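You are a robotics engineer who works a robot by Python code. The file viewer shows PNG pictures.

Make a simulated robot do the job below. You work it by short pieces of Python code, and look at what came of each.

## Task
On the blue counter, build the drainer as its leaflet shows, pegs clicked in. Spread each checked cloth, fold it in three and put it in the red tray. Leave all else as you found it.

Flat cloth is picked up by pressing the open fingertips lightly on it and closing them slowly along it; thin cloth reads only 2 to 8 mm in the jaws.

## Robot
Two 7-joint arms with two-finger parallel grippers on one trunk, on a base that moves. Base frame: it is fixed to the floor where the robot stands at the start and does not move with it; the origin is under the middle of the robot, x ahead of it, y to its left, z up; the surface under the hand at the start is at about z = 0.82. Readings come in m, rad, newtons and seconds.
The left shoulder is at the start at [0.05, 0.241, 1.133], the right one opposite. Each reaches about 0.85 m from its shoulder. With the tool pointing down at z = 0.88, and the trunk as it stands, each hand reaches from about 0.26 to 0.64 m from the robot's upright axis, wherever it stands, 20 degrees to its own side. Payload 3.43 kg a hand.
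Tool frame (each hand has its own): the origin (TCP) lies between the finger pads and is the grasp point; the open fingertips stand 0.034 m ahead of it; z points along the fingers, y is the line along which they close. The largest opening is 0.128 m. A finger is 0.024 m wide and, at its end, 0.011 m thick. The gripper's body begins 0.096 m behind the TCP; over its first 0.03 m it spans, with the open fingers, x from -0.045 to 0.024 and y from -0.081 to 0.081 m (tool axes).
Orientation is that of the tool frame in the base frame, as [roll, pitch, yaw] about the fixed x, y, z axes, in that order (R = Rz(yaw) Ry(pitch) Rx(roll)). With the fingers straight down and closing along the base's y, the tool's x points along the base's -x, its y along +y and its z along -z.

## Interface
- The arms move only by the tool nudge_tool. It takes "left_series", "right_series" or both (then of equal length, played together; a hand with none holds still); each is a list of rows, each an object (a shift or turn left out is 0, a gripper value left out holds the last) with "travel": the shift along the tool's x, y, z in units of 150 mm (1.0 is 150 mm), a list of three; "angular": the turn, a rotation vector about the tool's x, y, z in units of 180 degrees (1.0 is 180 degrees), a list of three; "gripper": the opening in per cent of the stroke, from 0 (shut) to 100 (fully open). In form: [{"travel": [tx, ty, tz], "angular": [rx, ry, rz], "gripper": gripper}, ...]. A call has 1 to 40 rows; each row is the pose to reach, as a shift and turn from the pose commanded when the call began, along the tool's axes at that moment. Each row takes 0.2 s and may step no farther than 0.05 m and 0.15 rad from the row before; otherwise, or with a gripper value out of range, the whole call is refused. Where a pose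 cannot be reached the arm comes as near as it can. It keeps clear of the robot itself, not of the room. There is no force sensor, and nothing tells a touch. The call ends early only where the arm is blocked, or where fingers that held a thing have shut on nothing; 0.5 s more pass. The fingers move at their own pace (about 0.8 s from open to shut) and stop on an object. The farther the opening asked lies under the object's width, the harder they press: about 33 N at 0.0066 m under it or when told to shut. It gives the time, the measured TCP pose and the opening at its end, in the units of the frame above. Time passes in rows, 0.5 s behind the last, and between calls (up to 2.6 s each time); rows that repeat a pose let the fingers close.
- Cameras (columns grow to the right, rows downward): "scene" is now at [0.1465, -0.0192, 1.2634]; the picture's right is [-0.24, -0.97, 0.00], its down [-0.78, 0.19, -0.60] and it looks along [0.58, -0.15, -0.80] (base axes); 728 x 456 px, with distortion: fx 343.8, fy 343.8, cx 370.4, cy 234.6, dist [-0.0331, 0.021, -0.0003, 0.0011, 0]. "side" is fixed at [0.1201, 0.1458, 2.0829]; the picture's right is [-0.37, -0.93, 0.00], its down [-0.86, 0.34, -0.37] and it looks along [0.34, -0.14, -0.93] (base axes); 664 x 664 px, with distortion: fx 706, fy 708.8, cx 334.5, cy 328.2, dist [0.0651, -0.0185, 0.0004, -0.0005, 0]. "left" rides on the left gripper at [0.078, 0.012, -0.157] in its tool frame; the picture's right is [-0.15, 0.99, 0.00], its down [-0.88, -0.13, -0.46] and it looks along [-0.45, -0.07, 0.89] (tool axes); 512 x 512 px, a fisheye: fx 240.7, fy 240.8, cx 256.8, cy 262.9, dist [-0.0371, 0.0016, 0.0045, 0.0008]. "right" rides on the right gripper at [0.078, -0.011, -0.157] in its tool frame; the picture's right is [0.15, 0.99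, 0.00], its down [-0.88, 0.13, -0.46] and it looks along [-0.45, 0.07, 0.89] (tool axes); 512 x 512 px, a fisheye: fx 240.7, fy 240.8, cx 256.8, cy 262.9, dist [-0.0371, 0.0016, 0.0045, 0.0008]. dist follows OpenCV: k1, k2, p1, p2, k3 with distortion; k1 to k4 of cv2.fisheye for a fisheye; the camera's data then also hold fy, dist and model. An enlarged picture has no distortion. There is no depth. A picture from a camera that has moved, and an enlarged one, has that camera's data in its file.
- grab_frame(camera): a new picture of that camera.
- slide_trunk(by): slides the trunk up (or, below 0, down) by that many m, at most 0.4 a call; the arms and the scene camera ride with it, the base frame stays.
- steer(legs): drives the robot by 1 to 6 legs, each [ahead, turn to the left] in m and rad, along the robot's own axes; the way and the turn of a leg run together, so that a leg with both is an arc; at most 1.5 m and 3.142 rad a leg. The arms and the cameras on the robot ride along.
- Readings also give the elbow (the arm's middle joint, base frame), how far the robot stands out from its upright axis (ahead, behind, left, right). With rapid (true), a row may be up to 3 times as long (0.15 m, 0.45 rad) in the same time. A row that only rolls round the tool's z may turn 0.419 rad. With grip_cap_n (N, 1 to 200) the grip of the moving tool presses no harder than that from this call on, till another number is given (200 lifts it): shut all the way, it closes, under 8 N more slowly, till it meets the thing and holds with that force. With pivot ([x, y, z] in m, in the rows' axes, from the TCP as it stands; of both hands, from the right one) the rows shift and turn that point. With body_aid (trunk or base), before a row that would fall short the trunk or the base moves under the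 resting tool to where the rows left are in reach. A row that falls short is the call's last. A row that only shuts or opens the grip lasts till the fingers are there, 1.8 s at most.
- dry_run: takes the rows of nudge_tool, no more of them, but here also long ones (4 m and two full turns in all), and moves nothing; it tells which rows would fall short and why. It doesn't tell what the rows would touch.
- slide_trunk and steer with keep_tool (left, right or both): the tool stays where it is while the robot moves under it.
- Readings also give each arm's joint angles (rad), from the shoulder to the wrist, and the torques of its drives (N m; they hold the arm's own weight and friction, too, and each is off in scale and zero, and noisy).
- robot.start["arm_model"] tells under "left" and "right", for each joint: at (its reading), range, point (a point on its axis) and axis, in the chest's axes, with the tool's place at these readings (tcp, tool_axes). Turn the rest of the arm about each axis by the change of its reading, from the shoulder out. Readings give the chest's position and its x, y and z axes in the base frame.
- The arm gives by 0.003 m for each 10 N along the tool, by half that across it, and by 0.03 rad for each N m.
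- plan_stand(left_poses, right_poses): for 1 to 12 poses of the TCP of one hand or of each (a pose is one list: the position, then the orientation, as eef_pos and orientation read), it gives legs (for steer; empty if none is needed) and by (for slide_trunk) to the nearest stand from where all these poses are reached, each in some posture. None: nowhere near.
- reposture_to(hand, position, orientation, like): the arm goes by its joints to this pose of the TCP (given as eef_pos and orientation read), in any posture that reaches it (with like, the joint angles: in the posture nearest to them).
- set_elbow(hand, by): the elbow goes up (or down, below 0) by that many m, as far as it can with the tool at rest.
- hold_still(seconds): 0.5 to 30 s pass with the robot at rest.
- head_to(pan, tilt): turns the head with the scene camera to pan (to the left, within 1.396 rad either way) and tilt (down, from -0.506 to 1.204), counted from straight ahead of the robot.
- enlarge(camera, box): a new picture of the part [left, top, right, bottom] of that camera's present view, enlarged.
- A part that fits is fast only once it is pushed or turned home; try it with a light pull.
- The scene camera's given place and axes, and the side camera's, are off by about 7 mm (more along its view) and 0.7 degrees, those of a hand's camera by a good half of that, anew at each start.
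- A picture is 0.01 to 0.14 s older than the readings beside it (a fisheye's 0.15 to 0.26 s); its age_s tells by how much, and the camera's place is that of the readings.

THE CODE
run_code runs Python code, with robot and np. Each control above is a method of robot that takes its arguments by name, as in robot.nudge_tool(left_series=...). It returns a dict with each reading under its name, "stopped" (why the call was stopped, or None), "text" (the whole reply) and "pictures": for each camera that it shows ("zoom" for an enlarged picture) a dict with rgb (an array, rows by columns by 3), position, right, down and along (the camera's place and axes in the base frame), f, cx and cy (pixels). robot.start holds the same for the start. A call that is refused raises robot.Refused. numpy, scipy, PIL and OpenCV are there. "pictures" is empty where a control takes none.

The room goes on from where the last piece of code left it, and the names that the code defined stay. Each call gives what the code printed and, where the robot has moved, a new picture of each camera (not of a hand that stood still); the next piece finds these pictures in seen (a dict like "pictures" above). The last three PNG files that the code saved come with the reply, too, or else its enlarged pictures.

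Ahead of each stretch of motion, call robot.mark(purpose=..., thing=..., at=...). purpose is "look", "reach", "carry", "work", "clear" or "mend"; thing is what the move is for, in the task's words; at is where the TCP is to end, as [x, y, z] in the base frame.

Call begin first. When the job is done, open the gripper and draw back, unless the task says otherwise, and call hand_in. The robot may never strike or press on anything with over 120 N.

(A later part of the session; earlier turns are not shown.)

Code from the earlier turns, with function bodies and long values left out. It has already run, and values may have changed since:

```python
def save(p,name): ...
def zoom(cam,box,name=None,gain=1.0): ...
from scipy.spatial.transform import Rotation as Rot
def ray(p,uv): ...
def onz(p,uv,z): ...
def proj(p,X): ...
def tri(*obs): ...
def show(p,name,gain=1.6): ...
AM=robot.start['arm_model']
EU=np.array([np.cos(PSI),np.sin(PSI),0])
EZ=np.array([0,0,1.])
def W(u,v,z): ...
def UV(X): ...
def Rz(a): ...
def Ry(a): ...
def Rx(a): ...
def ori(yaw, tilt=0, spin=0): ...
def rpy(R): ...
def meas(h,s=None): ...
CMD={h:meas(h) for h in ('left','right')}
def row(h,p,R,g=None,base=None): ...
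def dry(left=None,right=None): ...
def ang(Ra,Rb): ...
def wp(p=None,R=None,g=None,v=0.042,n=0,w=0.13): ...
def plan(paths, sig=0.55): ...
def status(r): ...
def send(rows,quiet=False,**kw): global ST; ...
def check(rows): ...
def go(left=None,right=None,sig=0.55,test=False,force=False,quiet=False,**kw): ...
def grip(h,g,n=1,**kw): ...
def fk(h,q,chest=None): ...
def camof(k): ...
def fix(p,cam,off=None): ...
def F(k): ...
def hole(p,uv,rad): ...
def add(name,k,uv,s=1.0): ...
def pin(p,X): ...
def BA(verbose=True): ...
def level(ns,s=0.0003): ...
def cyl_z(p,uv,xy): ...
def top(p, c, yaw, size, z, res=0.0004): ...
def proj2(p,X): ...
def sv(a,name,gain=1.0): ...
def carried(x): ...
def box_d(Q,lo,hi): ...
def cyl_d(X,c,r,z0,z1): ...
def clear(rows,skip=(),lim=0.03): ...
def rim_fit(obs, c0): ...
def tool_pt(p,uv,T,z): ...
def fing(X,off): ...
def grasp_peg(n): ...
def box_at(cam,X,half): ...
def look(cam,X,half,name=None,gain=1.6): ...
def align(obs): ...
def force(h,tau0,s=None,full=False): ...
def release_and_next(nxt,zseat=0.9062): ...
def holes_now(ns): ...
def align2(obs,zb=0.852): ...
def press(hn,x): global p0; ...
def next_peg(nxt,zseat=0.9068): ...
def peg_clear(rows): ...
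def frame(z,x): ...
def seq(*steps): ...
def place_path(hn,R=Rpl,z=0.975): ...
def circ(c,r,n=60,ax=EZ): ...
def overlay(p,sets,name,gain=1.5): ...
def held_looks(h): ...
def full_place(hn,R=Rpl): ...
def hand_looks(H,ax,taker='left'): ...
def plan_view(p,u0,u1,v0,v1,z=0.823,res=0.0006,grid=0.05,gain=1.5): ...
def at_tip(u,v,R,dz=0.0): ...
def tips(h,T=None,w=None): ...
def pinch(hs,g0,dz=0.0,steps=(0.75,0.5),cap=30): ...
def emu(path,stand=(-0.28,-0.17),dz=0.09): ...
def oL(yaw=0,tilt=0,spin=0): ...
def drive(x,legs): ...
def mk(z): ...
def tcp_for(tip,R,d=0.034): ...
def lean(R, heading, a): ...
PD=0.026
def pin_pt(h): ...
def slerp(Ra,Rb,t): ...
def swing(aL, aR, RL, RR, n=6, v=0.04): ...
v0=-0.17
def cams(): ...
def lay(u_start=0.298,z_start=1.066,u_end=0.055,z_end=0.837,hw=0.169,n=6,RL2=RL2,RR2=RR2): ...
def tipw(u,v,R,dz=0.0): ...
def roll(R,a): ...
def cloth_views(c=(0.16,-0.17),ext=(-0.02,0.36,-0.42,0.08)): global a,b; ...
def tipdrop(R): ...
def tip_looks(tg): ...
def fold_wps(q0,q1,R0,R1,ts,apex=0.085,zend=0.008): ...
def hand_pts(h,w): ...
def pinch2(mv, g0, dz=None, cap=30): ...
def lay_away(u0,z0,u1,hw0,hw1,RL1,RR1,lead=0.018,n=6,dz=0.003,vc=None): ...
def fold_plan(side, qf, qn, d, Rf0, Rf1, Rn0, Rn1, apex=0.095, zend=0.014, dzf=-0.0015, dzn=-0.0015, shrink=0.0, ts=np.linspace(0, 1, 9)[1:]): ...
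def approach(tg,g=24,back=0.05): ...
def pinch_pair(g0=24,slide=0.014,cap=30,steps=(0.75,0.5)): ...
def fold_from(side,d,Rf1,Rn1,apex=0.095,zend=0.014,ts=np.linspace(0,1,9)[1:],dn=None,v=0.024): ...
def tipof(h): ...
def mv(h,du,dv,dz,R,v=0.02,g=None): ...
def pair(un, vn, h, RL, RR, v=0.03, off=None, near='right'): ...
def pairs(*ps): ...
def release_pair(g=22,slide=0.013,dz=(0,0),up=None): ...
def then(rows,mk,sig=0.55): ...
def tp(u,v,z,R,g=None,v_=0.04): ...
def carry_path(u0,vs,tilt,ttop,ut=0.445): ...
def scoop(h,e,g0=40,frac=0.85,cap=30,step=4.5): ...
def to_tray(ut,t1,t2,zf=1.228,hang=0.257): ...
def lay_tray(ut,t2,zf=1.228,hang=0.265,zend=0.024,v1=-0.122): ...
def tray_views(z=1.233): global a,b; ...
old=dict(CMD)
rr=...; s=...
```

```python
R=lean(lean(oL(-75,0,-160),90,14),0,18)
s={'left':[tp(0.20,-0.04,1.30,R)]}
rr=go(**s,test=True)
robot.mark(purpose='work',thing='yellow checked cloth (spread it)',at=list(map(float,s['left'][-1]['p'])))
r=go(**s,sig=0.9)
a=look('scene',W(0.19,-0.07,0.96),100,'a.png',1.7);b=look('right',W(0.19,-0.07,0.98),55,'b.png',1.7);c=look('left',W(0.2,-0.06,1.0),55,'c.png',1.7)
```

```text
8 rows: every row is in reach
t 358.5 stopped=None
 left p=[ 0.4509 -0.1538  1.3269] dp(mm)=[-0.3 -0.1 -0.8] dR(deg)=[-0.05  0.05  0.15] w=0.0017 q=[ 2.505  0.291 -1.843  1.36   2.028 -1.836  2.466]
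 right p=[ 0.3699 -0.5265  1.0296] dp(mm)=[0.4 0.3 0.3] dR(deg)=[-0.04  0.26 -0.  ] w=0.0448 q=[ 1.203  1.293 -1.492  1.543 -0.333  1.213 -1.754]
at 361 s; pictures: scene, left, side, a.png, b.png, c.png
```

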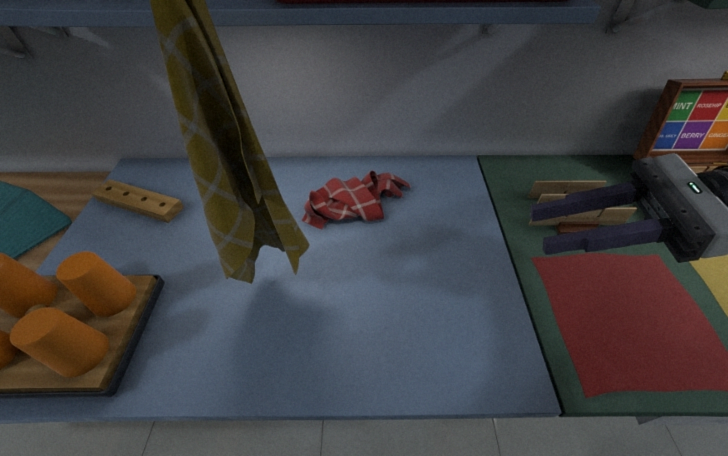

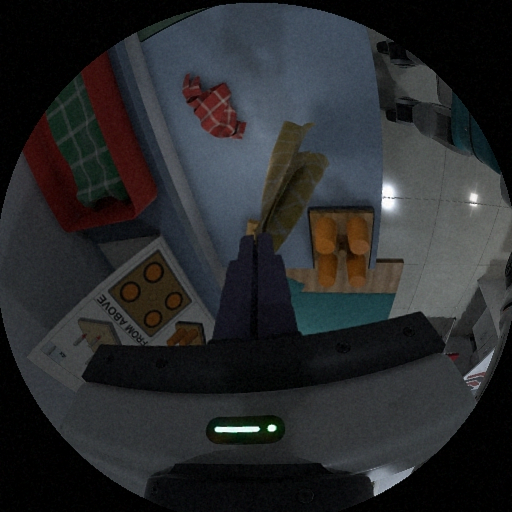

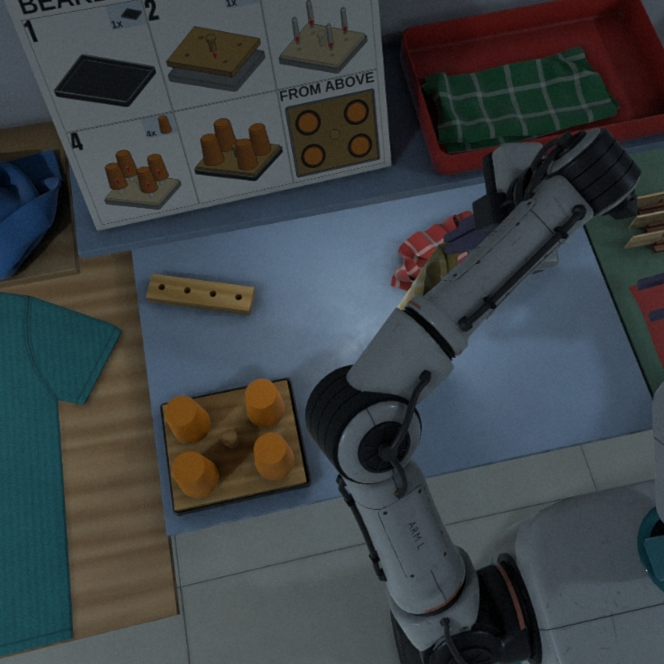

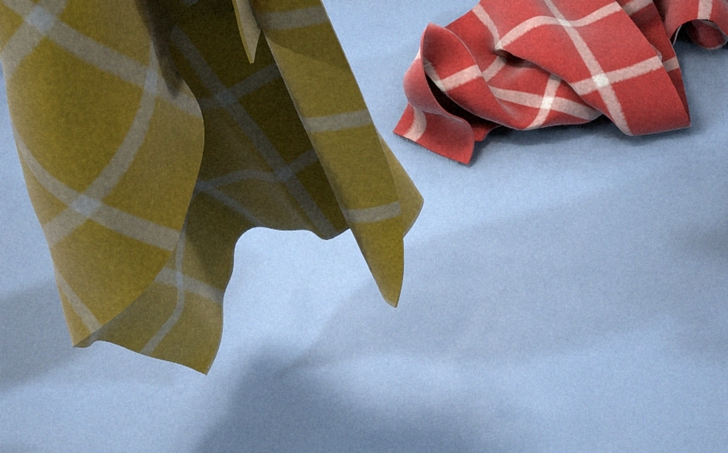

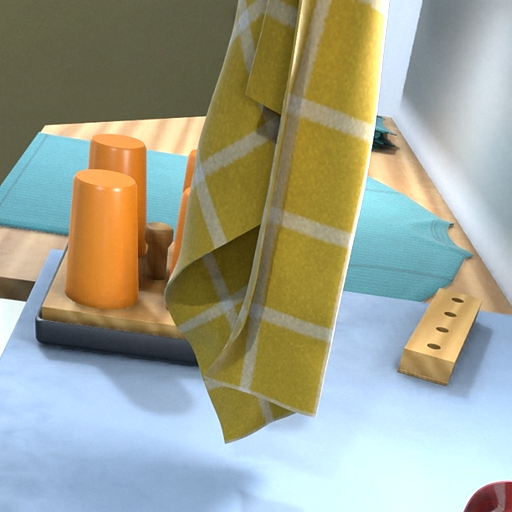

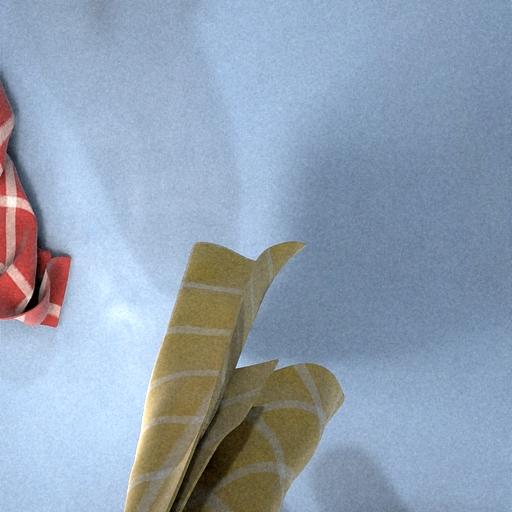

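```python
X,e=tri((a,(396,307)),(b,(207,376)),(c,(305,244)));print(UV(X),e)
a=look('scene',X,42,'a.png',1.8);b=look('right',X,28,'b.png',1.6);c=look('left',X,26,'c.png',1.8)
for p in (a,b,c): print(proj2(p,np.array([X])))
```

```text
[ 0.1657 -0.0787  0.936 ] [0.0028, 0.0059, 0.0078]
[[361.0989 226.3435]]
[[258.2019 274.5626]]
[[233.8887 290.2215]]
at 363 s; pictures: a.png, b.png, c.png
```

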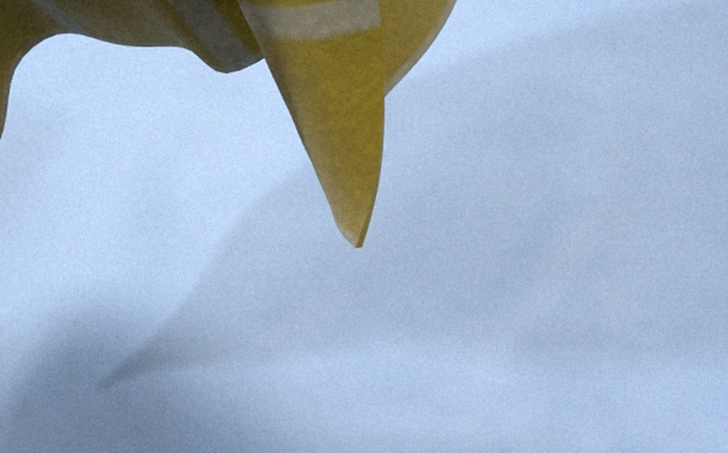

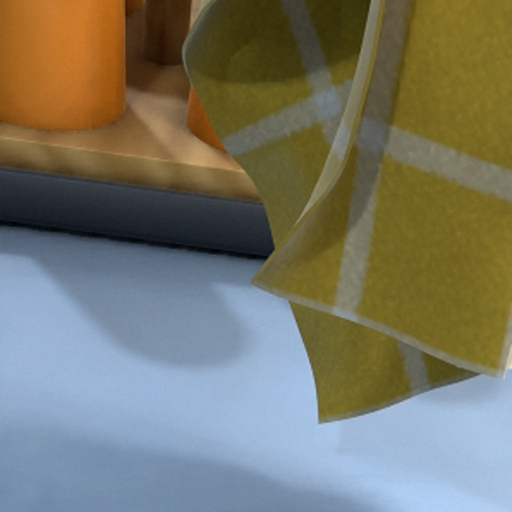

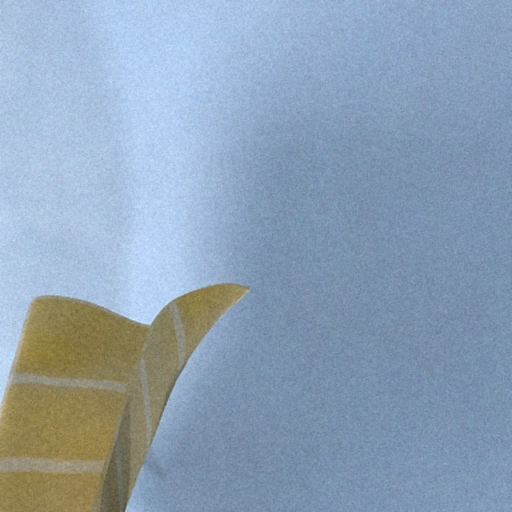

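```python
Xc,e=tri((a,(360,246)),(b,(253,282)),(c,(249,289)));print('tip',UV(Xc),e)
X1,e=tri((a,(252,22)),(c,(184,364)));print('long stripe',UV(X1),e,proj2(b,np.array([X1])))
X2,e=tri((b,(345,312)),(c,(150,324)));print('short stripe',UV(X2),e,proj2(a,np.array([X2])))
X3,e=tri((b,(503,375)),(c,(36,298)));print('flute',UV(X3),e)
X4,e=tri((a,(378,10)),(c,(172,304)));print('bulge',UV(X4),e,proj2(b,np.array([X4])))
print(np.linalg.norm(Xc-tipof('left')))
```

```text
tip [ 0.1631 -0.0781  0.9337] [0.0004, 0.0015, 0.0018]
long stripe [ 0.1778 -0.0677  0.9763] [0.0016, 0.0016] [[325.9649 106.5565]]
short stripe [ 0.1914 -0.0731  0.9267] [0.0013, 0.0013] [[356.3334 136.2629]]
flute [ 0.2313 -0.0863  0.9209] [0.0022, 0.0022]
bulge [ 0.1805 -0.0853  0.9757] [0.0006, 0.0006] [[336.0154 137.2497]]
0.37016225006371223
at 363 s; pictures: none, as the robot has not moved
```

```python
print(AM['left']['range'],AM['right']['range'])
for yaw in (30,40,50):
  for tilt in (70,80,90,100):
    R=oL(yaw,tilt,180);endp=Xc+0.024*R[:,2]+0.004*EZ+0.004*EU;p=endp-0.034*R[:,2]
    s={'right':[wp(p-0.06*R[:,2],R),wp(p)]}
    rr=plan(s);t=check(rr);print(yaw,tilt,t[:170])
```

```text
[[-1.15192, 2.96706], [-0.40143, 2.56563], [-2.56563, 2.56563], [0.03491, 2.51327], [-2.86234, 2.86234], [-2.00713, 2.00713], [-3.00197, 3.00197]] [[-1.15192, 2.96706], [-0.40143, 2.56563], [-2.56563, 2.56563], [0.03491, 2.51327], [-2.86234, 2.86234], [-2.00713, 2.00713], [-3.00197, 3.00197]]
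30 70 every row is in reach
30 80 every row is in reach
30 90 every row is in reach
30 100 right hand would fall short: row 9, 10, 11, 12 (row 9: the arm would meet the robot's body; short by 0.028 m and 0.087 rad; another posture of the arm reaches the last po
40 70 every row is in reach
40 80 every row is in reach
40 90 every row is in reach
40 100 right hand would fall short: row 9, 10, 11 (row 9: the arm would meet the robot's body; short by 0.019 m and 0.035 rad; another posture of the arm reaches the last pose; 
50 70 every row is in reach
50 80 every row is in reach
50 90 every row is in reach
50 100 every row is in reach
at 363 s; pictures: scene, side
```

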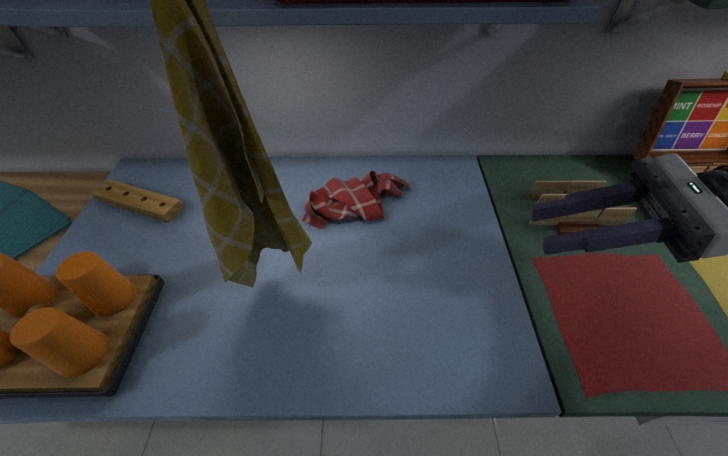

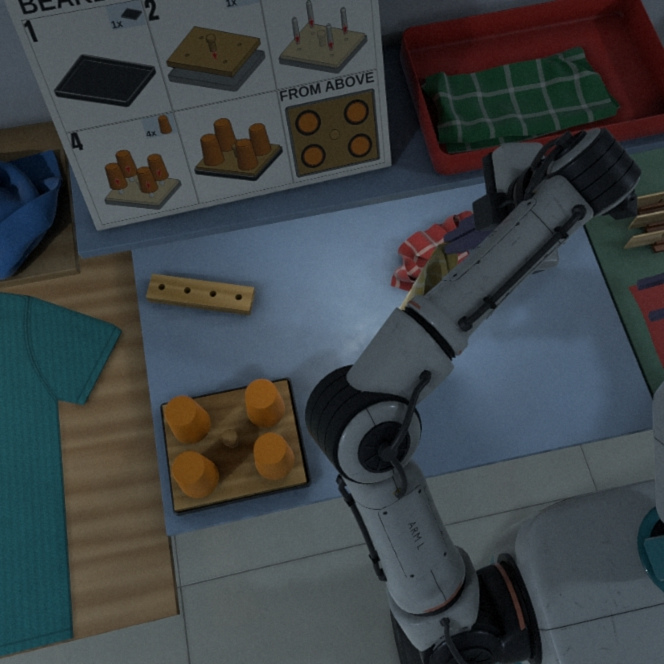

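```python
RRg=oL(28,86,180)
def corner_pose(X,R,depth=0.024,up=0.003): return X+depth*R[:,2]+up*EZ-0.034*R[:,2]
pgr=corner_pose(Xc,RRg)
s={'right':[tp(0.12,-0.24,0.975,oL(60,80,180),38),wp(pgr-0.055*RRg[:,2],RRg)]}
rr=go(**s,test=True);clear(rr,lim=0.06)
robot.mark(purpose='reach',thing='corner of the yellow checked cloth',at=list(map(float,pgr)))
r=go(**s)
b=look('right',Xc,45);overlay(b,[tips('right',(pgr,RRg))],'b.png',1.6);c=look('left',Xc,26,'c.png',1.8);a=look('scene',Xc,42,'a.png',1.8)
for p in (a,b,c): print(proj2(p,np.array([Xc])))
```

```text
11 rows: every row is in reach
clearance: {}
t 367.7 stopped=None
 left p=[ 0.4508 -0.1542  1.3269] dp(mm)=[-0.4 -0.5 -0.8] dR(deg)=[-0.05  0.05  0.15] w=0.0017 q=[ 2.505  0.291 -1.841  1.36   2.028 -1.836  2.466]
 right p=[ 0.3565 -0.201   0.9417] dp(mm)=[-0.9 -0.2  0.5] dR(deg)=[-0.18  0.18 -0.13] w=0.0488 q=[ 0.276  0.398 -1.431  2.056 -1.075 -1.011 -1.765]
[[366.8971 226.1691]]
[[255.0305 263.3212]]
[[235.9692 290.2555]]
at 368 s; pictures: scene, right, side, b.png, c.png, a.png
```

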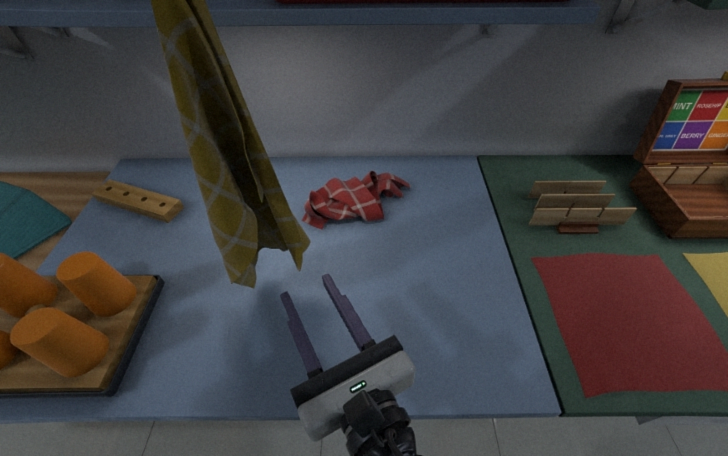

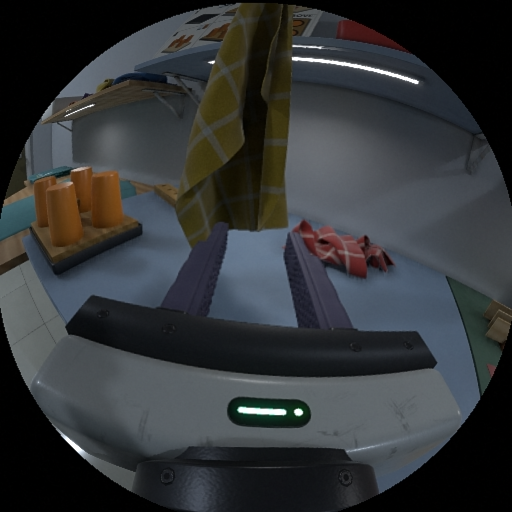

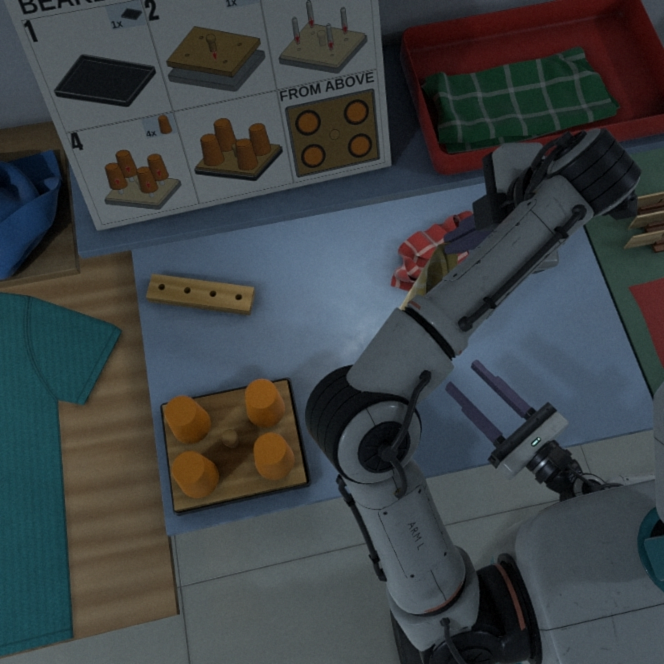

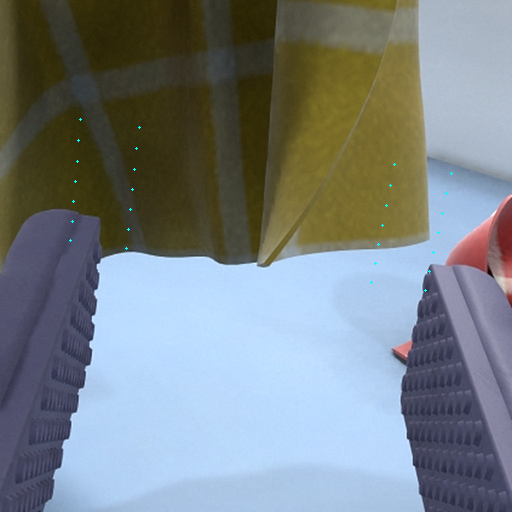

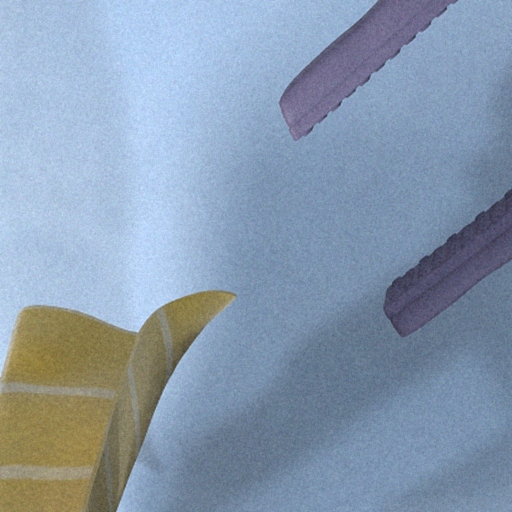

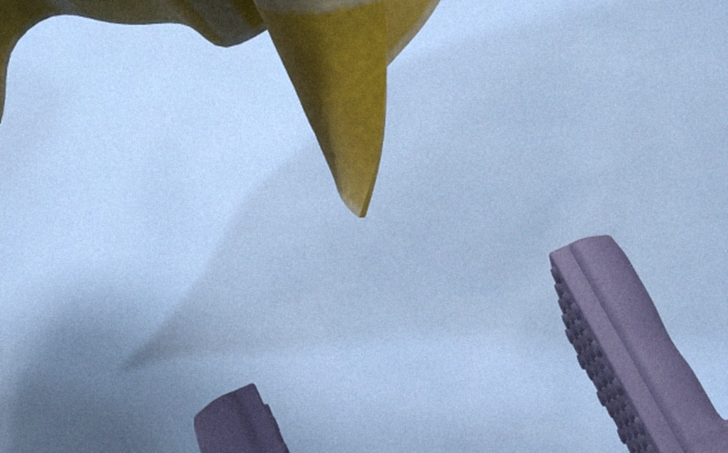

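```python
r=go(right=[wp(pgr,v=0.025)])
r=grip('right',0,2,grip_cap_n=30)
look('right',Xc,45,'b.png',1.6);look('scene',Xc,42,'a.png',1.8)
print(np.linalg.norm(pin_pt('left')-pin_pt('right')))
for RL,RR in ((oL(-55,45,-130),lean(oL(90,12,180),0,35)),(oL(-48,45,-120),lean(oL(90,15,180),0,38))):
    sw=swing(W(0.26,v0+0.181,1.10),W(0.26,v0-0.181,1.10),RL,RR,v=0.03);rr=go(**sw,test=True,sig=0.9);clear(rr,lim=0.06)
```

```text
t 368.9 stopped=None
 left p=[ 0.4509 -0.154   1.3269] dp(mm)=[-0.3 -0.3 -0.8] dR(deg)=[-0.05  0.05  0.15] w=0.0017 q=[ 2.505  0.291 -1.841  1.36   2.028 -1.836  2.466]
 right p=[ 0.4091 -0.1829  0.9383] dp(mm)=[-0.2  0.1  0.9] dR(deg)=[-0.08  0.22 -0.07] w=0.0488 q=[ 0.363  0.302 -1.372  1.909 -0.986 -0.941 -1.756]
t 370.2 stopped=None
 left p=[ 0.4509 -0.1541  1.3269] dp(mm)=[-0.3 -0.4 -0.8] dR(deg)=[-0.05  0.05  0.15] w=0.0017 q=[ 2.505  0.291 -1.841  1.36   2.028 -1.836  2.466]
 right p=[ 0.4091 -0.1827  0.9381] dp(mm)=[-0.2  0.3  0.7] dR(deg)=[-0.06  0.22 -0.07] w=0.0019 q=[ 0.363  0.302 -1.372  1.908 -0.984 -0.939 -1.756]
0.3699708418666254
16 rows: right hand would fall short: row 13, 14, 15, 16 (row 13: joint 3, 7 at its end (1 is at the shoulder); short by 0.01 m and 0.035 rad; another posture of the arm reaches the last pose; with body_aid the robot looks for a place from which the rows are in reach)
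clearance: {'l:shelf': (0.037, 15)}
16 rows: right hand would fall short: row 13, 14, 15, 16 (row 13: joint 3, 7 at its end (1 is at the shoulder); short by 0.004 m and 0.017 rad; another posture of the arm reaches the last pose; with body_aid the robot looks for a place from which the rows are in reach)
clearance: {'l:shelf': (0.048, 15)}
at 370 s; pictures: scene, right, side, b.png, a.png
```

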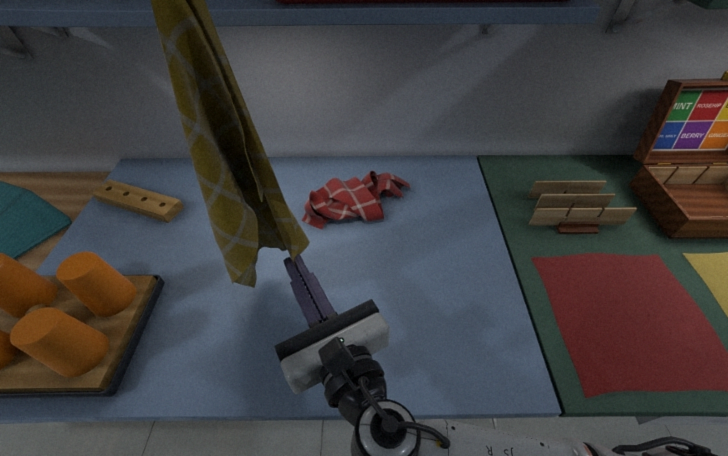

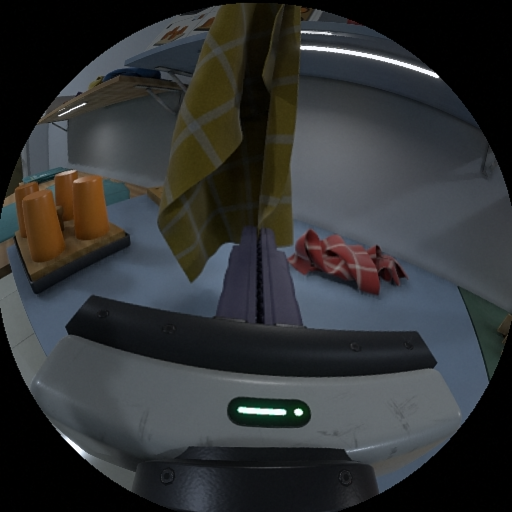

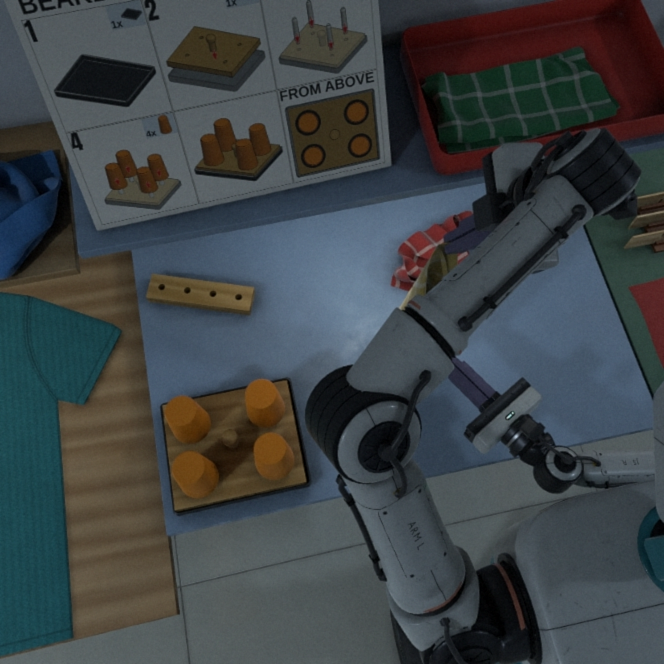

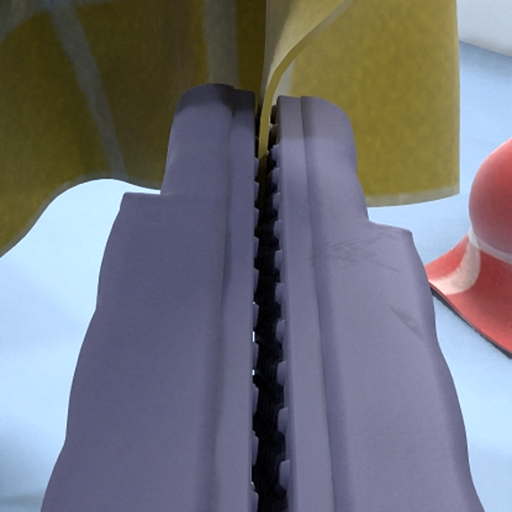

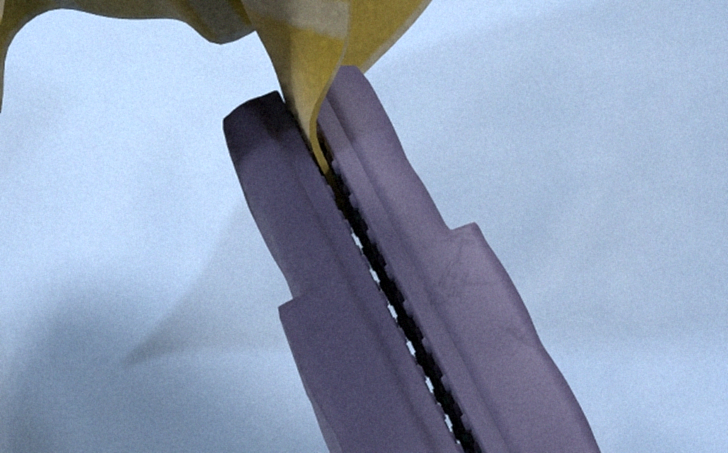

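```python
def keyR(keys,t):
    for (t0,R0),(t1,R1) in zip(keys[:-1],keys[1:]):
        if t<=t1+1e-9: return slerp(R0,R1,(t-t0)/(t1-t0))
def swing2(aL,aR,kL,kR,n=8,v=0.032,slack=0.0):
    l0,r0=pin_pt('left'),pin_pt('right');d0=l0-r0;d1=aL-aR;L=[];Rr=[]
    kL=[(0,CMD['left'][1])]+kL;kR=[(0,CMD['right'][1])]+kR
    e0,e1=d0/np.linalg.norm(d0),d1/np.linalg.norm(d1);ax=np.cross(e0,e1);th=np.arctan2(np.linalg.norm(ax),e0@e1);ax/=np.linalg.norm(ax)
    for t in np.linspace(0,1,n+1)[1:]:
        d=Rot.from_rotvec(ax*th*t).apply(e0)*((1-t)*np.linalg.norm(d0)+t*np.linalg.norm(d1)-slack*np.sin(np.pi*t));m=(1-t)*(l0+r0)/2+t*(aL+aR)/2
        Ra,Rb=keyR(kL,t),keyR(kR,t)
        L.append(wp(tcp_for(m+d/2,Ra,PD),Ra,v=v));Rr.append(wp(tcp_for(m-d/2,Rb,PD),Rb,v=v))
    return {'left':L,'right':Rr}
RLs,RRs=oL(-52,45,-125),lean(oL(90,15,180),0,36)
for kR in ([(0.375,oL(70,75,180)),(0.625,oL(72,55,180)),(1,RRs)],[(0.25,oL(65,80,180)),(0.5,oL(80,60,180)),(1,RRs)],[(0.25,oL(50,62,180)),(0.5,oL(60,48,180)),(1,RRs)]):
    sw=swing2(W(0.26,v0+0.181,1.10),W(0.26,v0-0.181,1.10),[(1,RLs)],kR,slack=0.008);rr=go(**sw,test=True,sig=0.8);clear(rr,lim=0.06)
```

```text
19 rows: every row is in reach
clearance: {'l:shelf': (0.042, 18)}
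19 rows: every row is in reach
clearance: {'l:shelf': (0.042, 18)}
17 rows: right hand would fall short: row 10, 11, 12, 13, 14, 15, 16, 17 (row 10: joint 3, 7 at its end (1 is at the shoulder); short by 0.012 m and 0.052 rad; another posture of the arm reaches the last pose; with body_aid the robot looks for a place from which the rows are in reach)
clearance: {'l:shelf': (0.042, 16)}
at 370 s; pictures: scene, side
```

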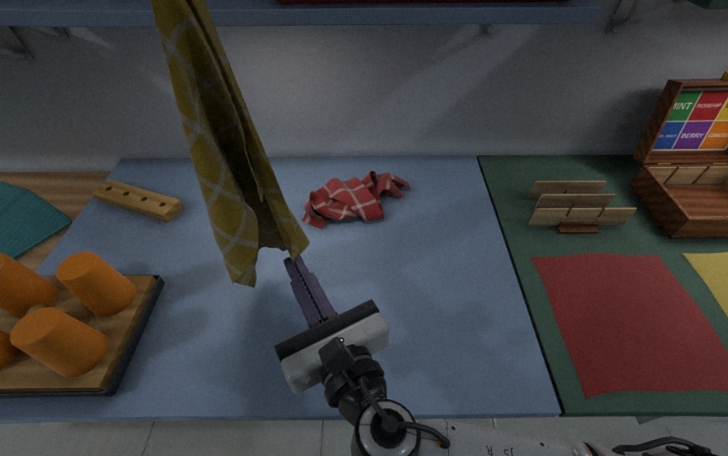

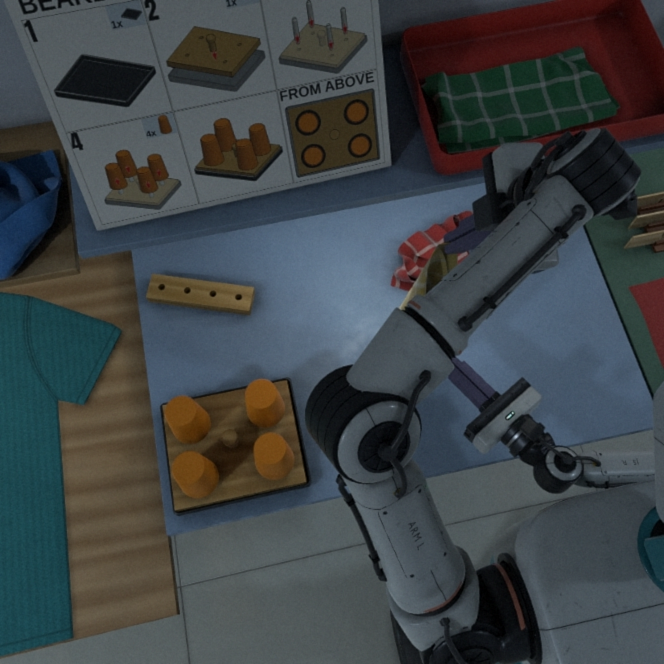

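```python
sw=swing2(W(0.26,v0+0.181,1.10),W(0.26,v0-0.181,1.10),[(1,RLs)],[(0.25,oL(65,80,180)),(0.5,oL(80,60,180)),(1,RRs)],slack=0.008)
for h in sw:
    for i,w in enumerate(sw[h]): w['p']=w['p']+0.025*np.sin(np.pi*(i+1)/8)**2*EZ
rr=go(**sw,test=True,sig=0.8);clear(rr,lim=0.06)
robot.mark(purpose='work',thing='yellow checked cloth (spread it)',at=list(map(float,sw['right'][-1]['p'])))
r=go(**sw,sig=0.8)
a=look('scene',W(0.26,v0,0.98),200,'a.png',1.7);b=look('side',W(0.26,v0,0.98),150,'b.png',1.5)
```

```text
19 rows: every row is in reach
clearance: {'l:shelf': (0.042, 18)}
t 374.5 stopped=None
 left p=[ 0.5192 -0.0919  1.1176] dp(mm)=[-0.4 -1.  -0.8] dR(deg)=[ 0.05  0.21 -0.17] w=0.0017 q=[ 1.953  1.159 -1.834  1.916  1.908 -0.834  1.95 ]
 right p=[ 0.4569 -0.4686  1.1205] dp(mm)=[1.  0.3 0.2] dR(deg)=[ 0.23  0.13 -0.09] w=0.0019 q=[ 2.297  0.948 -2.15   2.084 -1.646  0.873 -0.471]
at 376 s; pictures: scene, right, left, side, a.png, b.png
```

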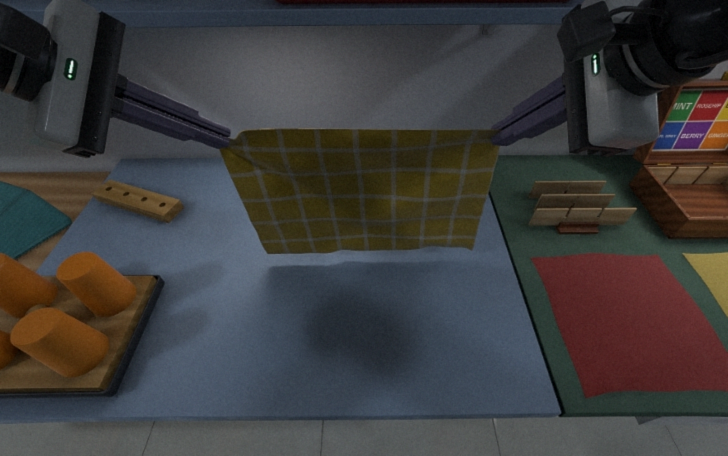

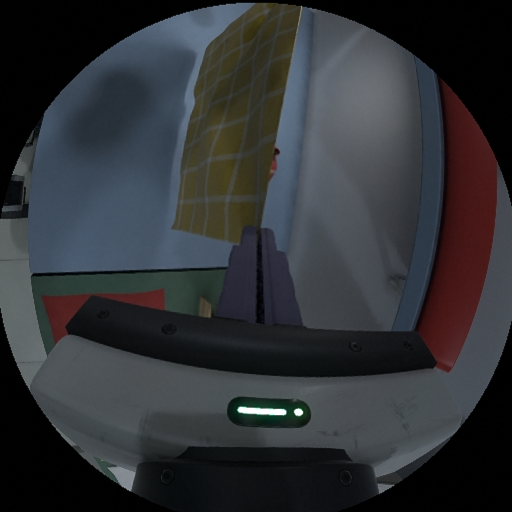

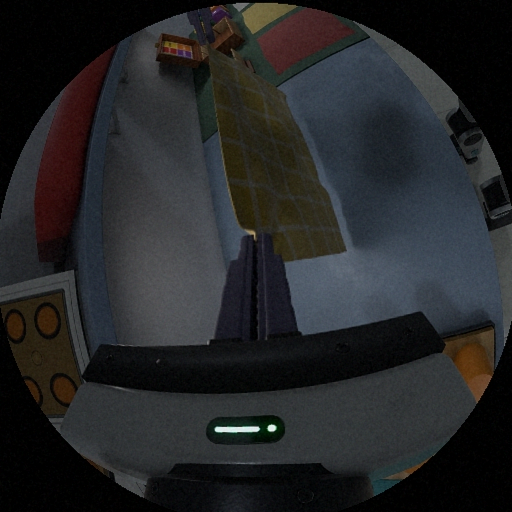

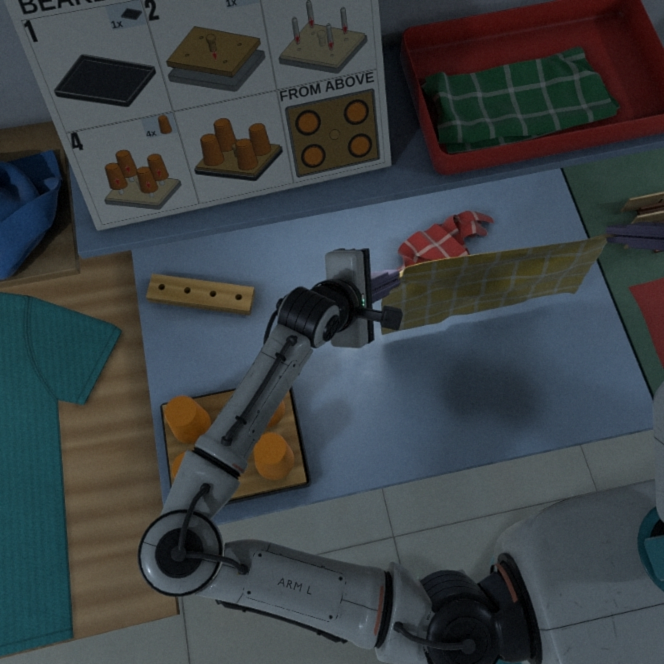

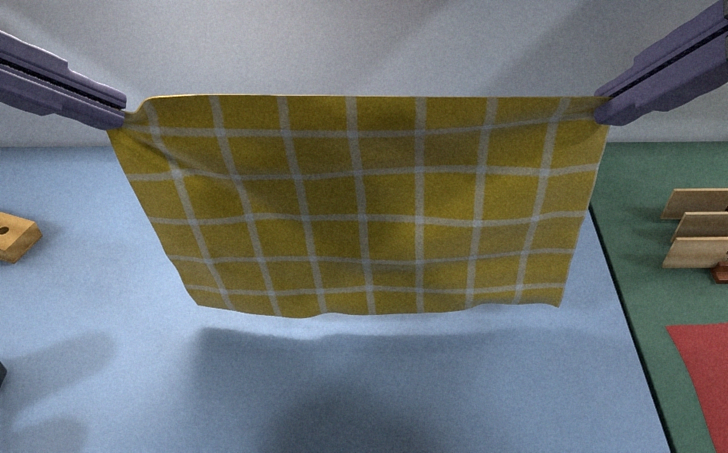

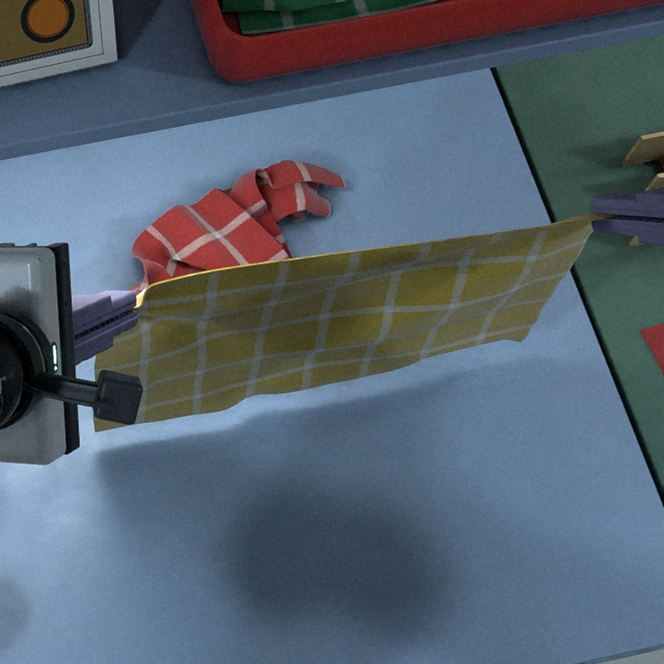

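```python
for n,pa,pb in (('BL',(198,304),(95,432)),('BR',(558,306),(521,342))):
    X,e=tri((a,pa),(b,pb));print(n,UV(X),e)
def lay_near(u0,z0,u1,z1,hw0,hw1,RL1,RR1,lead=0.02,n=6,vc=None):
    vc=v0 if vc is None else vc
    L=[];Rr=[];RL0,RR0=CMD['left'][1],CMD['right'][1]
    L.append(wp(tcp_for(W(u0,vc+hw0,z0),RL0,PD),v=0.02));Rr.append(wp(tcp_for(W(u0,vc-hw0,z0),RR0,PD),v=0.02))
    for t in np.linspace(0,1,n+1)[1:]:
        u=u0+(u1-u0)*t;z=z0+(z1-z0)*t+lead*np.sin(np.pi*t**0.6);hw=hw0+(hw1-hw0)*t
        Ra,Rb=slerp(RL0,RL1,t),slerp(RR0,RR1,t)
        L.append(wp(tcp_for(W(u,vc+hw,z),Ra,PD),Ra,v=0.026));Rr.append(wp(tcp_for(W(u,vc-hw,z),Rb,PD),Rb,v=0.026))
    return {'left':L,'right':Rr}
for RL1,RR1 in ((oL(-62,40,-120),lean(oL(90,18,180),0,22)),(oL(-70,38,-135),lean(oL(90,22,180),0,16)),(oL(-80,35,-150),lean(oL(90,25,180),0,12))):
    s=lay_near(0.295,1.082,0.040,0.838,0.181,0.182,RL1,RR1);rr=go(**s,test=True);clear(rr,lim=0.05)
```

```text
BL [0.2685 0.0073 0.8583] [0.0061, 0.0061]
BR [ 0.2662 -0.3619  0.8613] [0.0002, 0.0002]
18 rows: every row is in reach
clearance: {'l:counter': (0.001, 17), 'l:shelf': (0.016, 2), 'l:leaflet': (0.045, 2), 'r:counter': (0.003, 17), 'r:shelf': (0.042, 2)}
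18 rows: every row is in reach
clearance: {'l:counter': (0.001, 17), 'l:shelf': (0.016, 2), 'l:leaflet': (0.045, 2), 'r:counter': (0.003, 17), 'r:shelf': (0.042, 2)}
18 rows: every row is in reach
clearance: {'l:counter': (0.002, 17), 'l:shelf': (0.015, 2), 'l:leaflet': (0.045, 2), 'r:counter': (0.003, 17), 'r:shelf': (0.042, 2)}
at 376 s; pictures: scene, side
```

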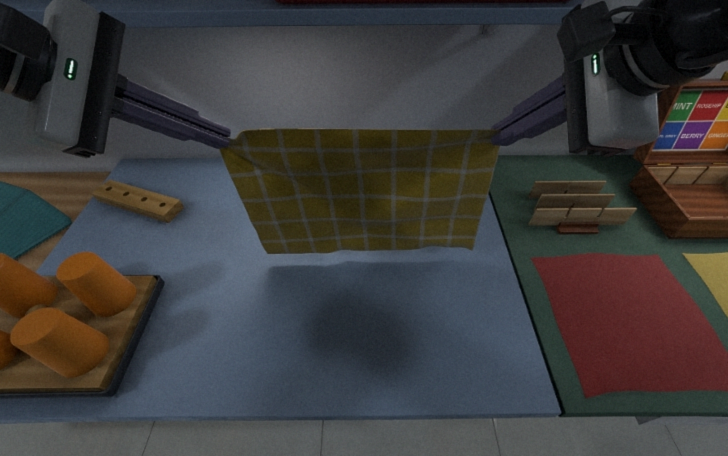

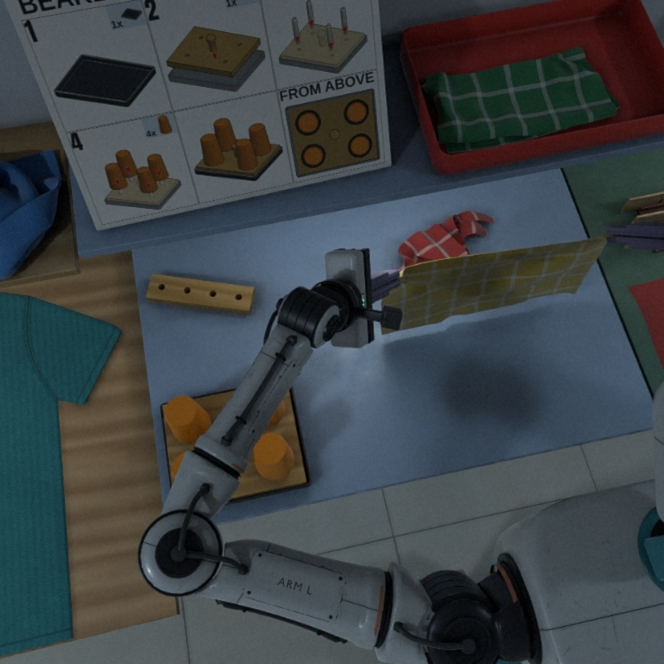

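```python
s=lay_near(0.286,1.064,0.046,0.839,0.181,0.182,oL(-62,40,-120),lean(oL(90,18,180),0,22),lead=0.016);rr=go(**s,test=True);clear(rr,lim=0.05)
robot.mark(purpose='work',thing='yellow checked cloth (spread it)',at=list(map(float,s['right'][-1]['p'])))
r=go(**s)
cloth_views()
```

```text
17 rows: every row is in reach
clearance: {'l:counter': (0.002, 16), 'l:shelf': (0.029, 2), 'r:counter': (0.004, 16), 'r:shelf': (0.049, 2)}
t 379.9 stopped=None
 left p=[ 0.3116 -0.0579  0.8585] dp(mm)=[-0.3 -1.3 -0.4] dR(deg)=[-0.   -0.09 -0.01] w=0.0017 q=[ 1.29   1.449 -2.089  2.325  0.976 -0.351  2.037]
 right p=[ 0.25   -0.4384  0.8621] dp(mm)=[ 0.4 -0.1  0.2] dR(deg)=[-0.14  0.12 -0.14] w=0.0019 q=[ 1.33   1.241 -2.093  2.496 -2.653  0.871 -0.017]
at 380 s; pictures: scene, right, left, side, a.png, b.png
```

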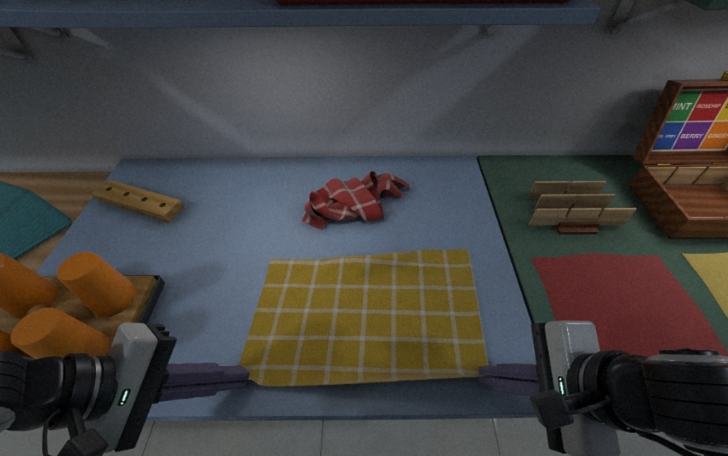

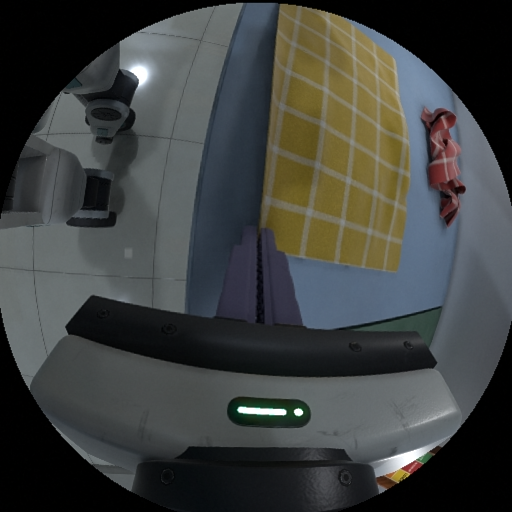

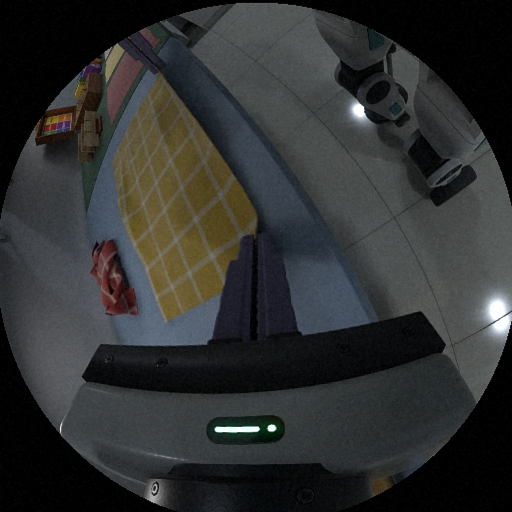

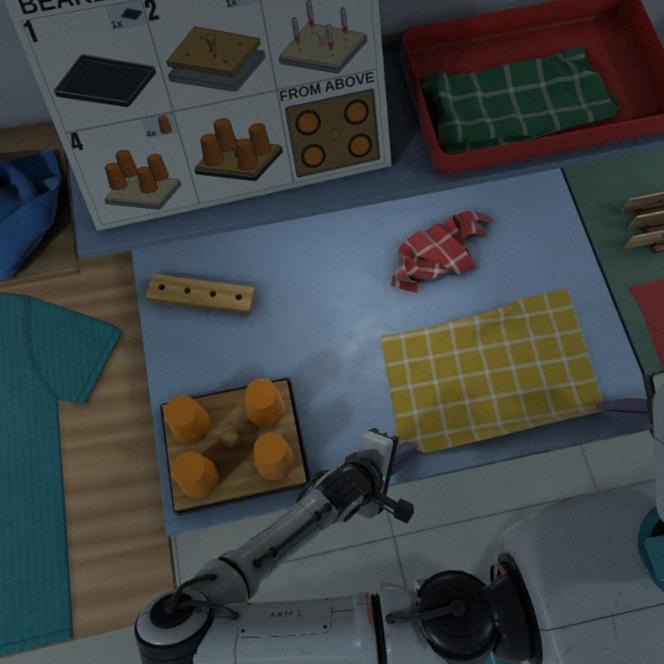

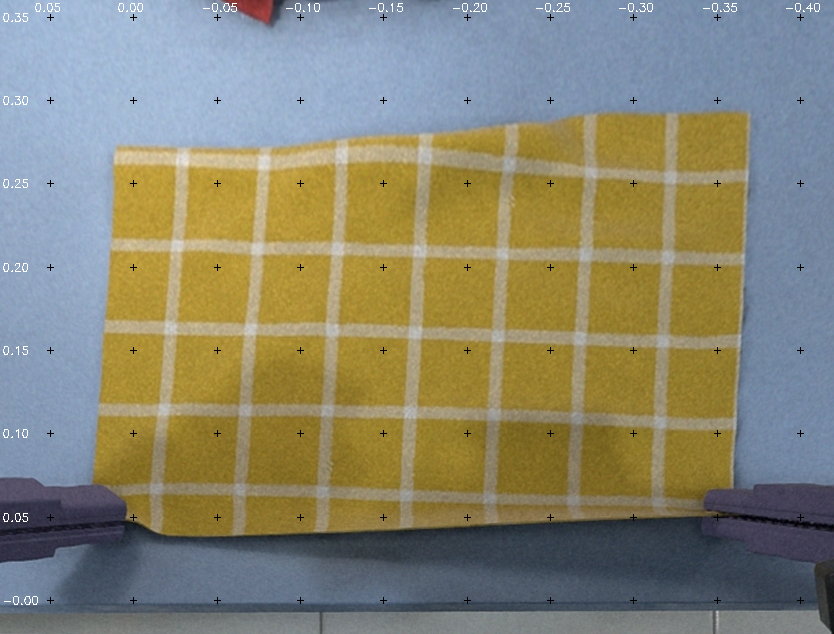

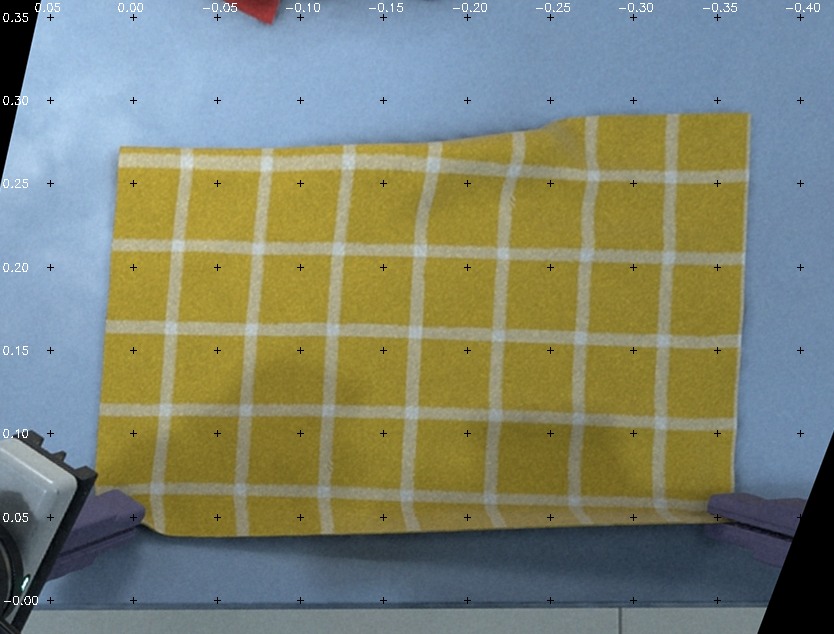

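```python
RLh,RRh=oL(-88,40,-175),oL(90,25,180)
def pp2(u,z,hw,RL,RR,v=0.035,vc=None):
    vc=v0 if vc is None else vc
    return {'left':wp(tcp_for(W(u,vc+hw,z),RL,PD),RL,v=v),'right':wp(tcp_for(W(u,vc-hw,z),RR,PD),RR,v=v)}
for u0 in (0.0,0.008,0.015):
    up=pairs(pp2(0.045,0.93,0.181,slerp(CMD['left'][1],RLh,0.5),slerp(CMD['right'][1],RRh,0.6)),pp2(u0,1.085,0.181,RLh,RRh))
    dn=pairs(pp2(0.045,1.058,0.181,RLh,RRh,0.026),pp2(0.16,0.955,0.182,RLh,RRh,0.026),pp2(0.272,0.84,0.182,oL(-92,38,-180),oL(92,22,180),0.026))
    rr=seq(up,dn);print(u0,check(rr)[:260]);clear(rr,skip=('counter',),lim=0.06)
```

```text
0.0 every row is in reach
clearance: {'l:GFR': (0.056, 23)}
0.008 every row is in reach
clearance: {'l:GFR': (0.056, 23)}
0.015 every row is in reach
clearance: {'l:GFR': (0.057, 23)}
at 380 s; pictures: scene, side
```

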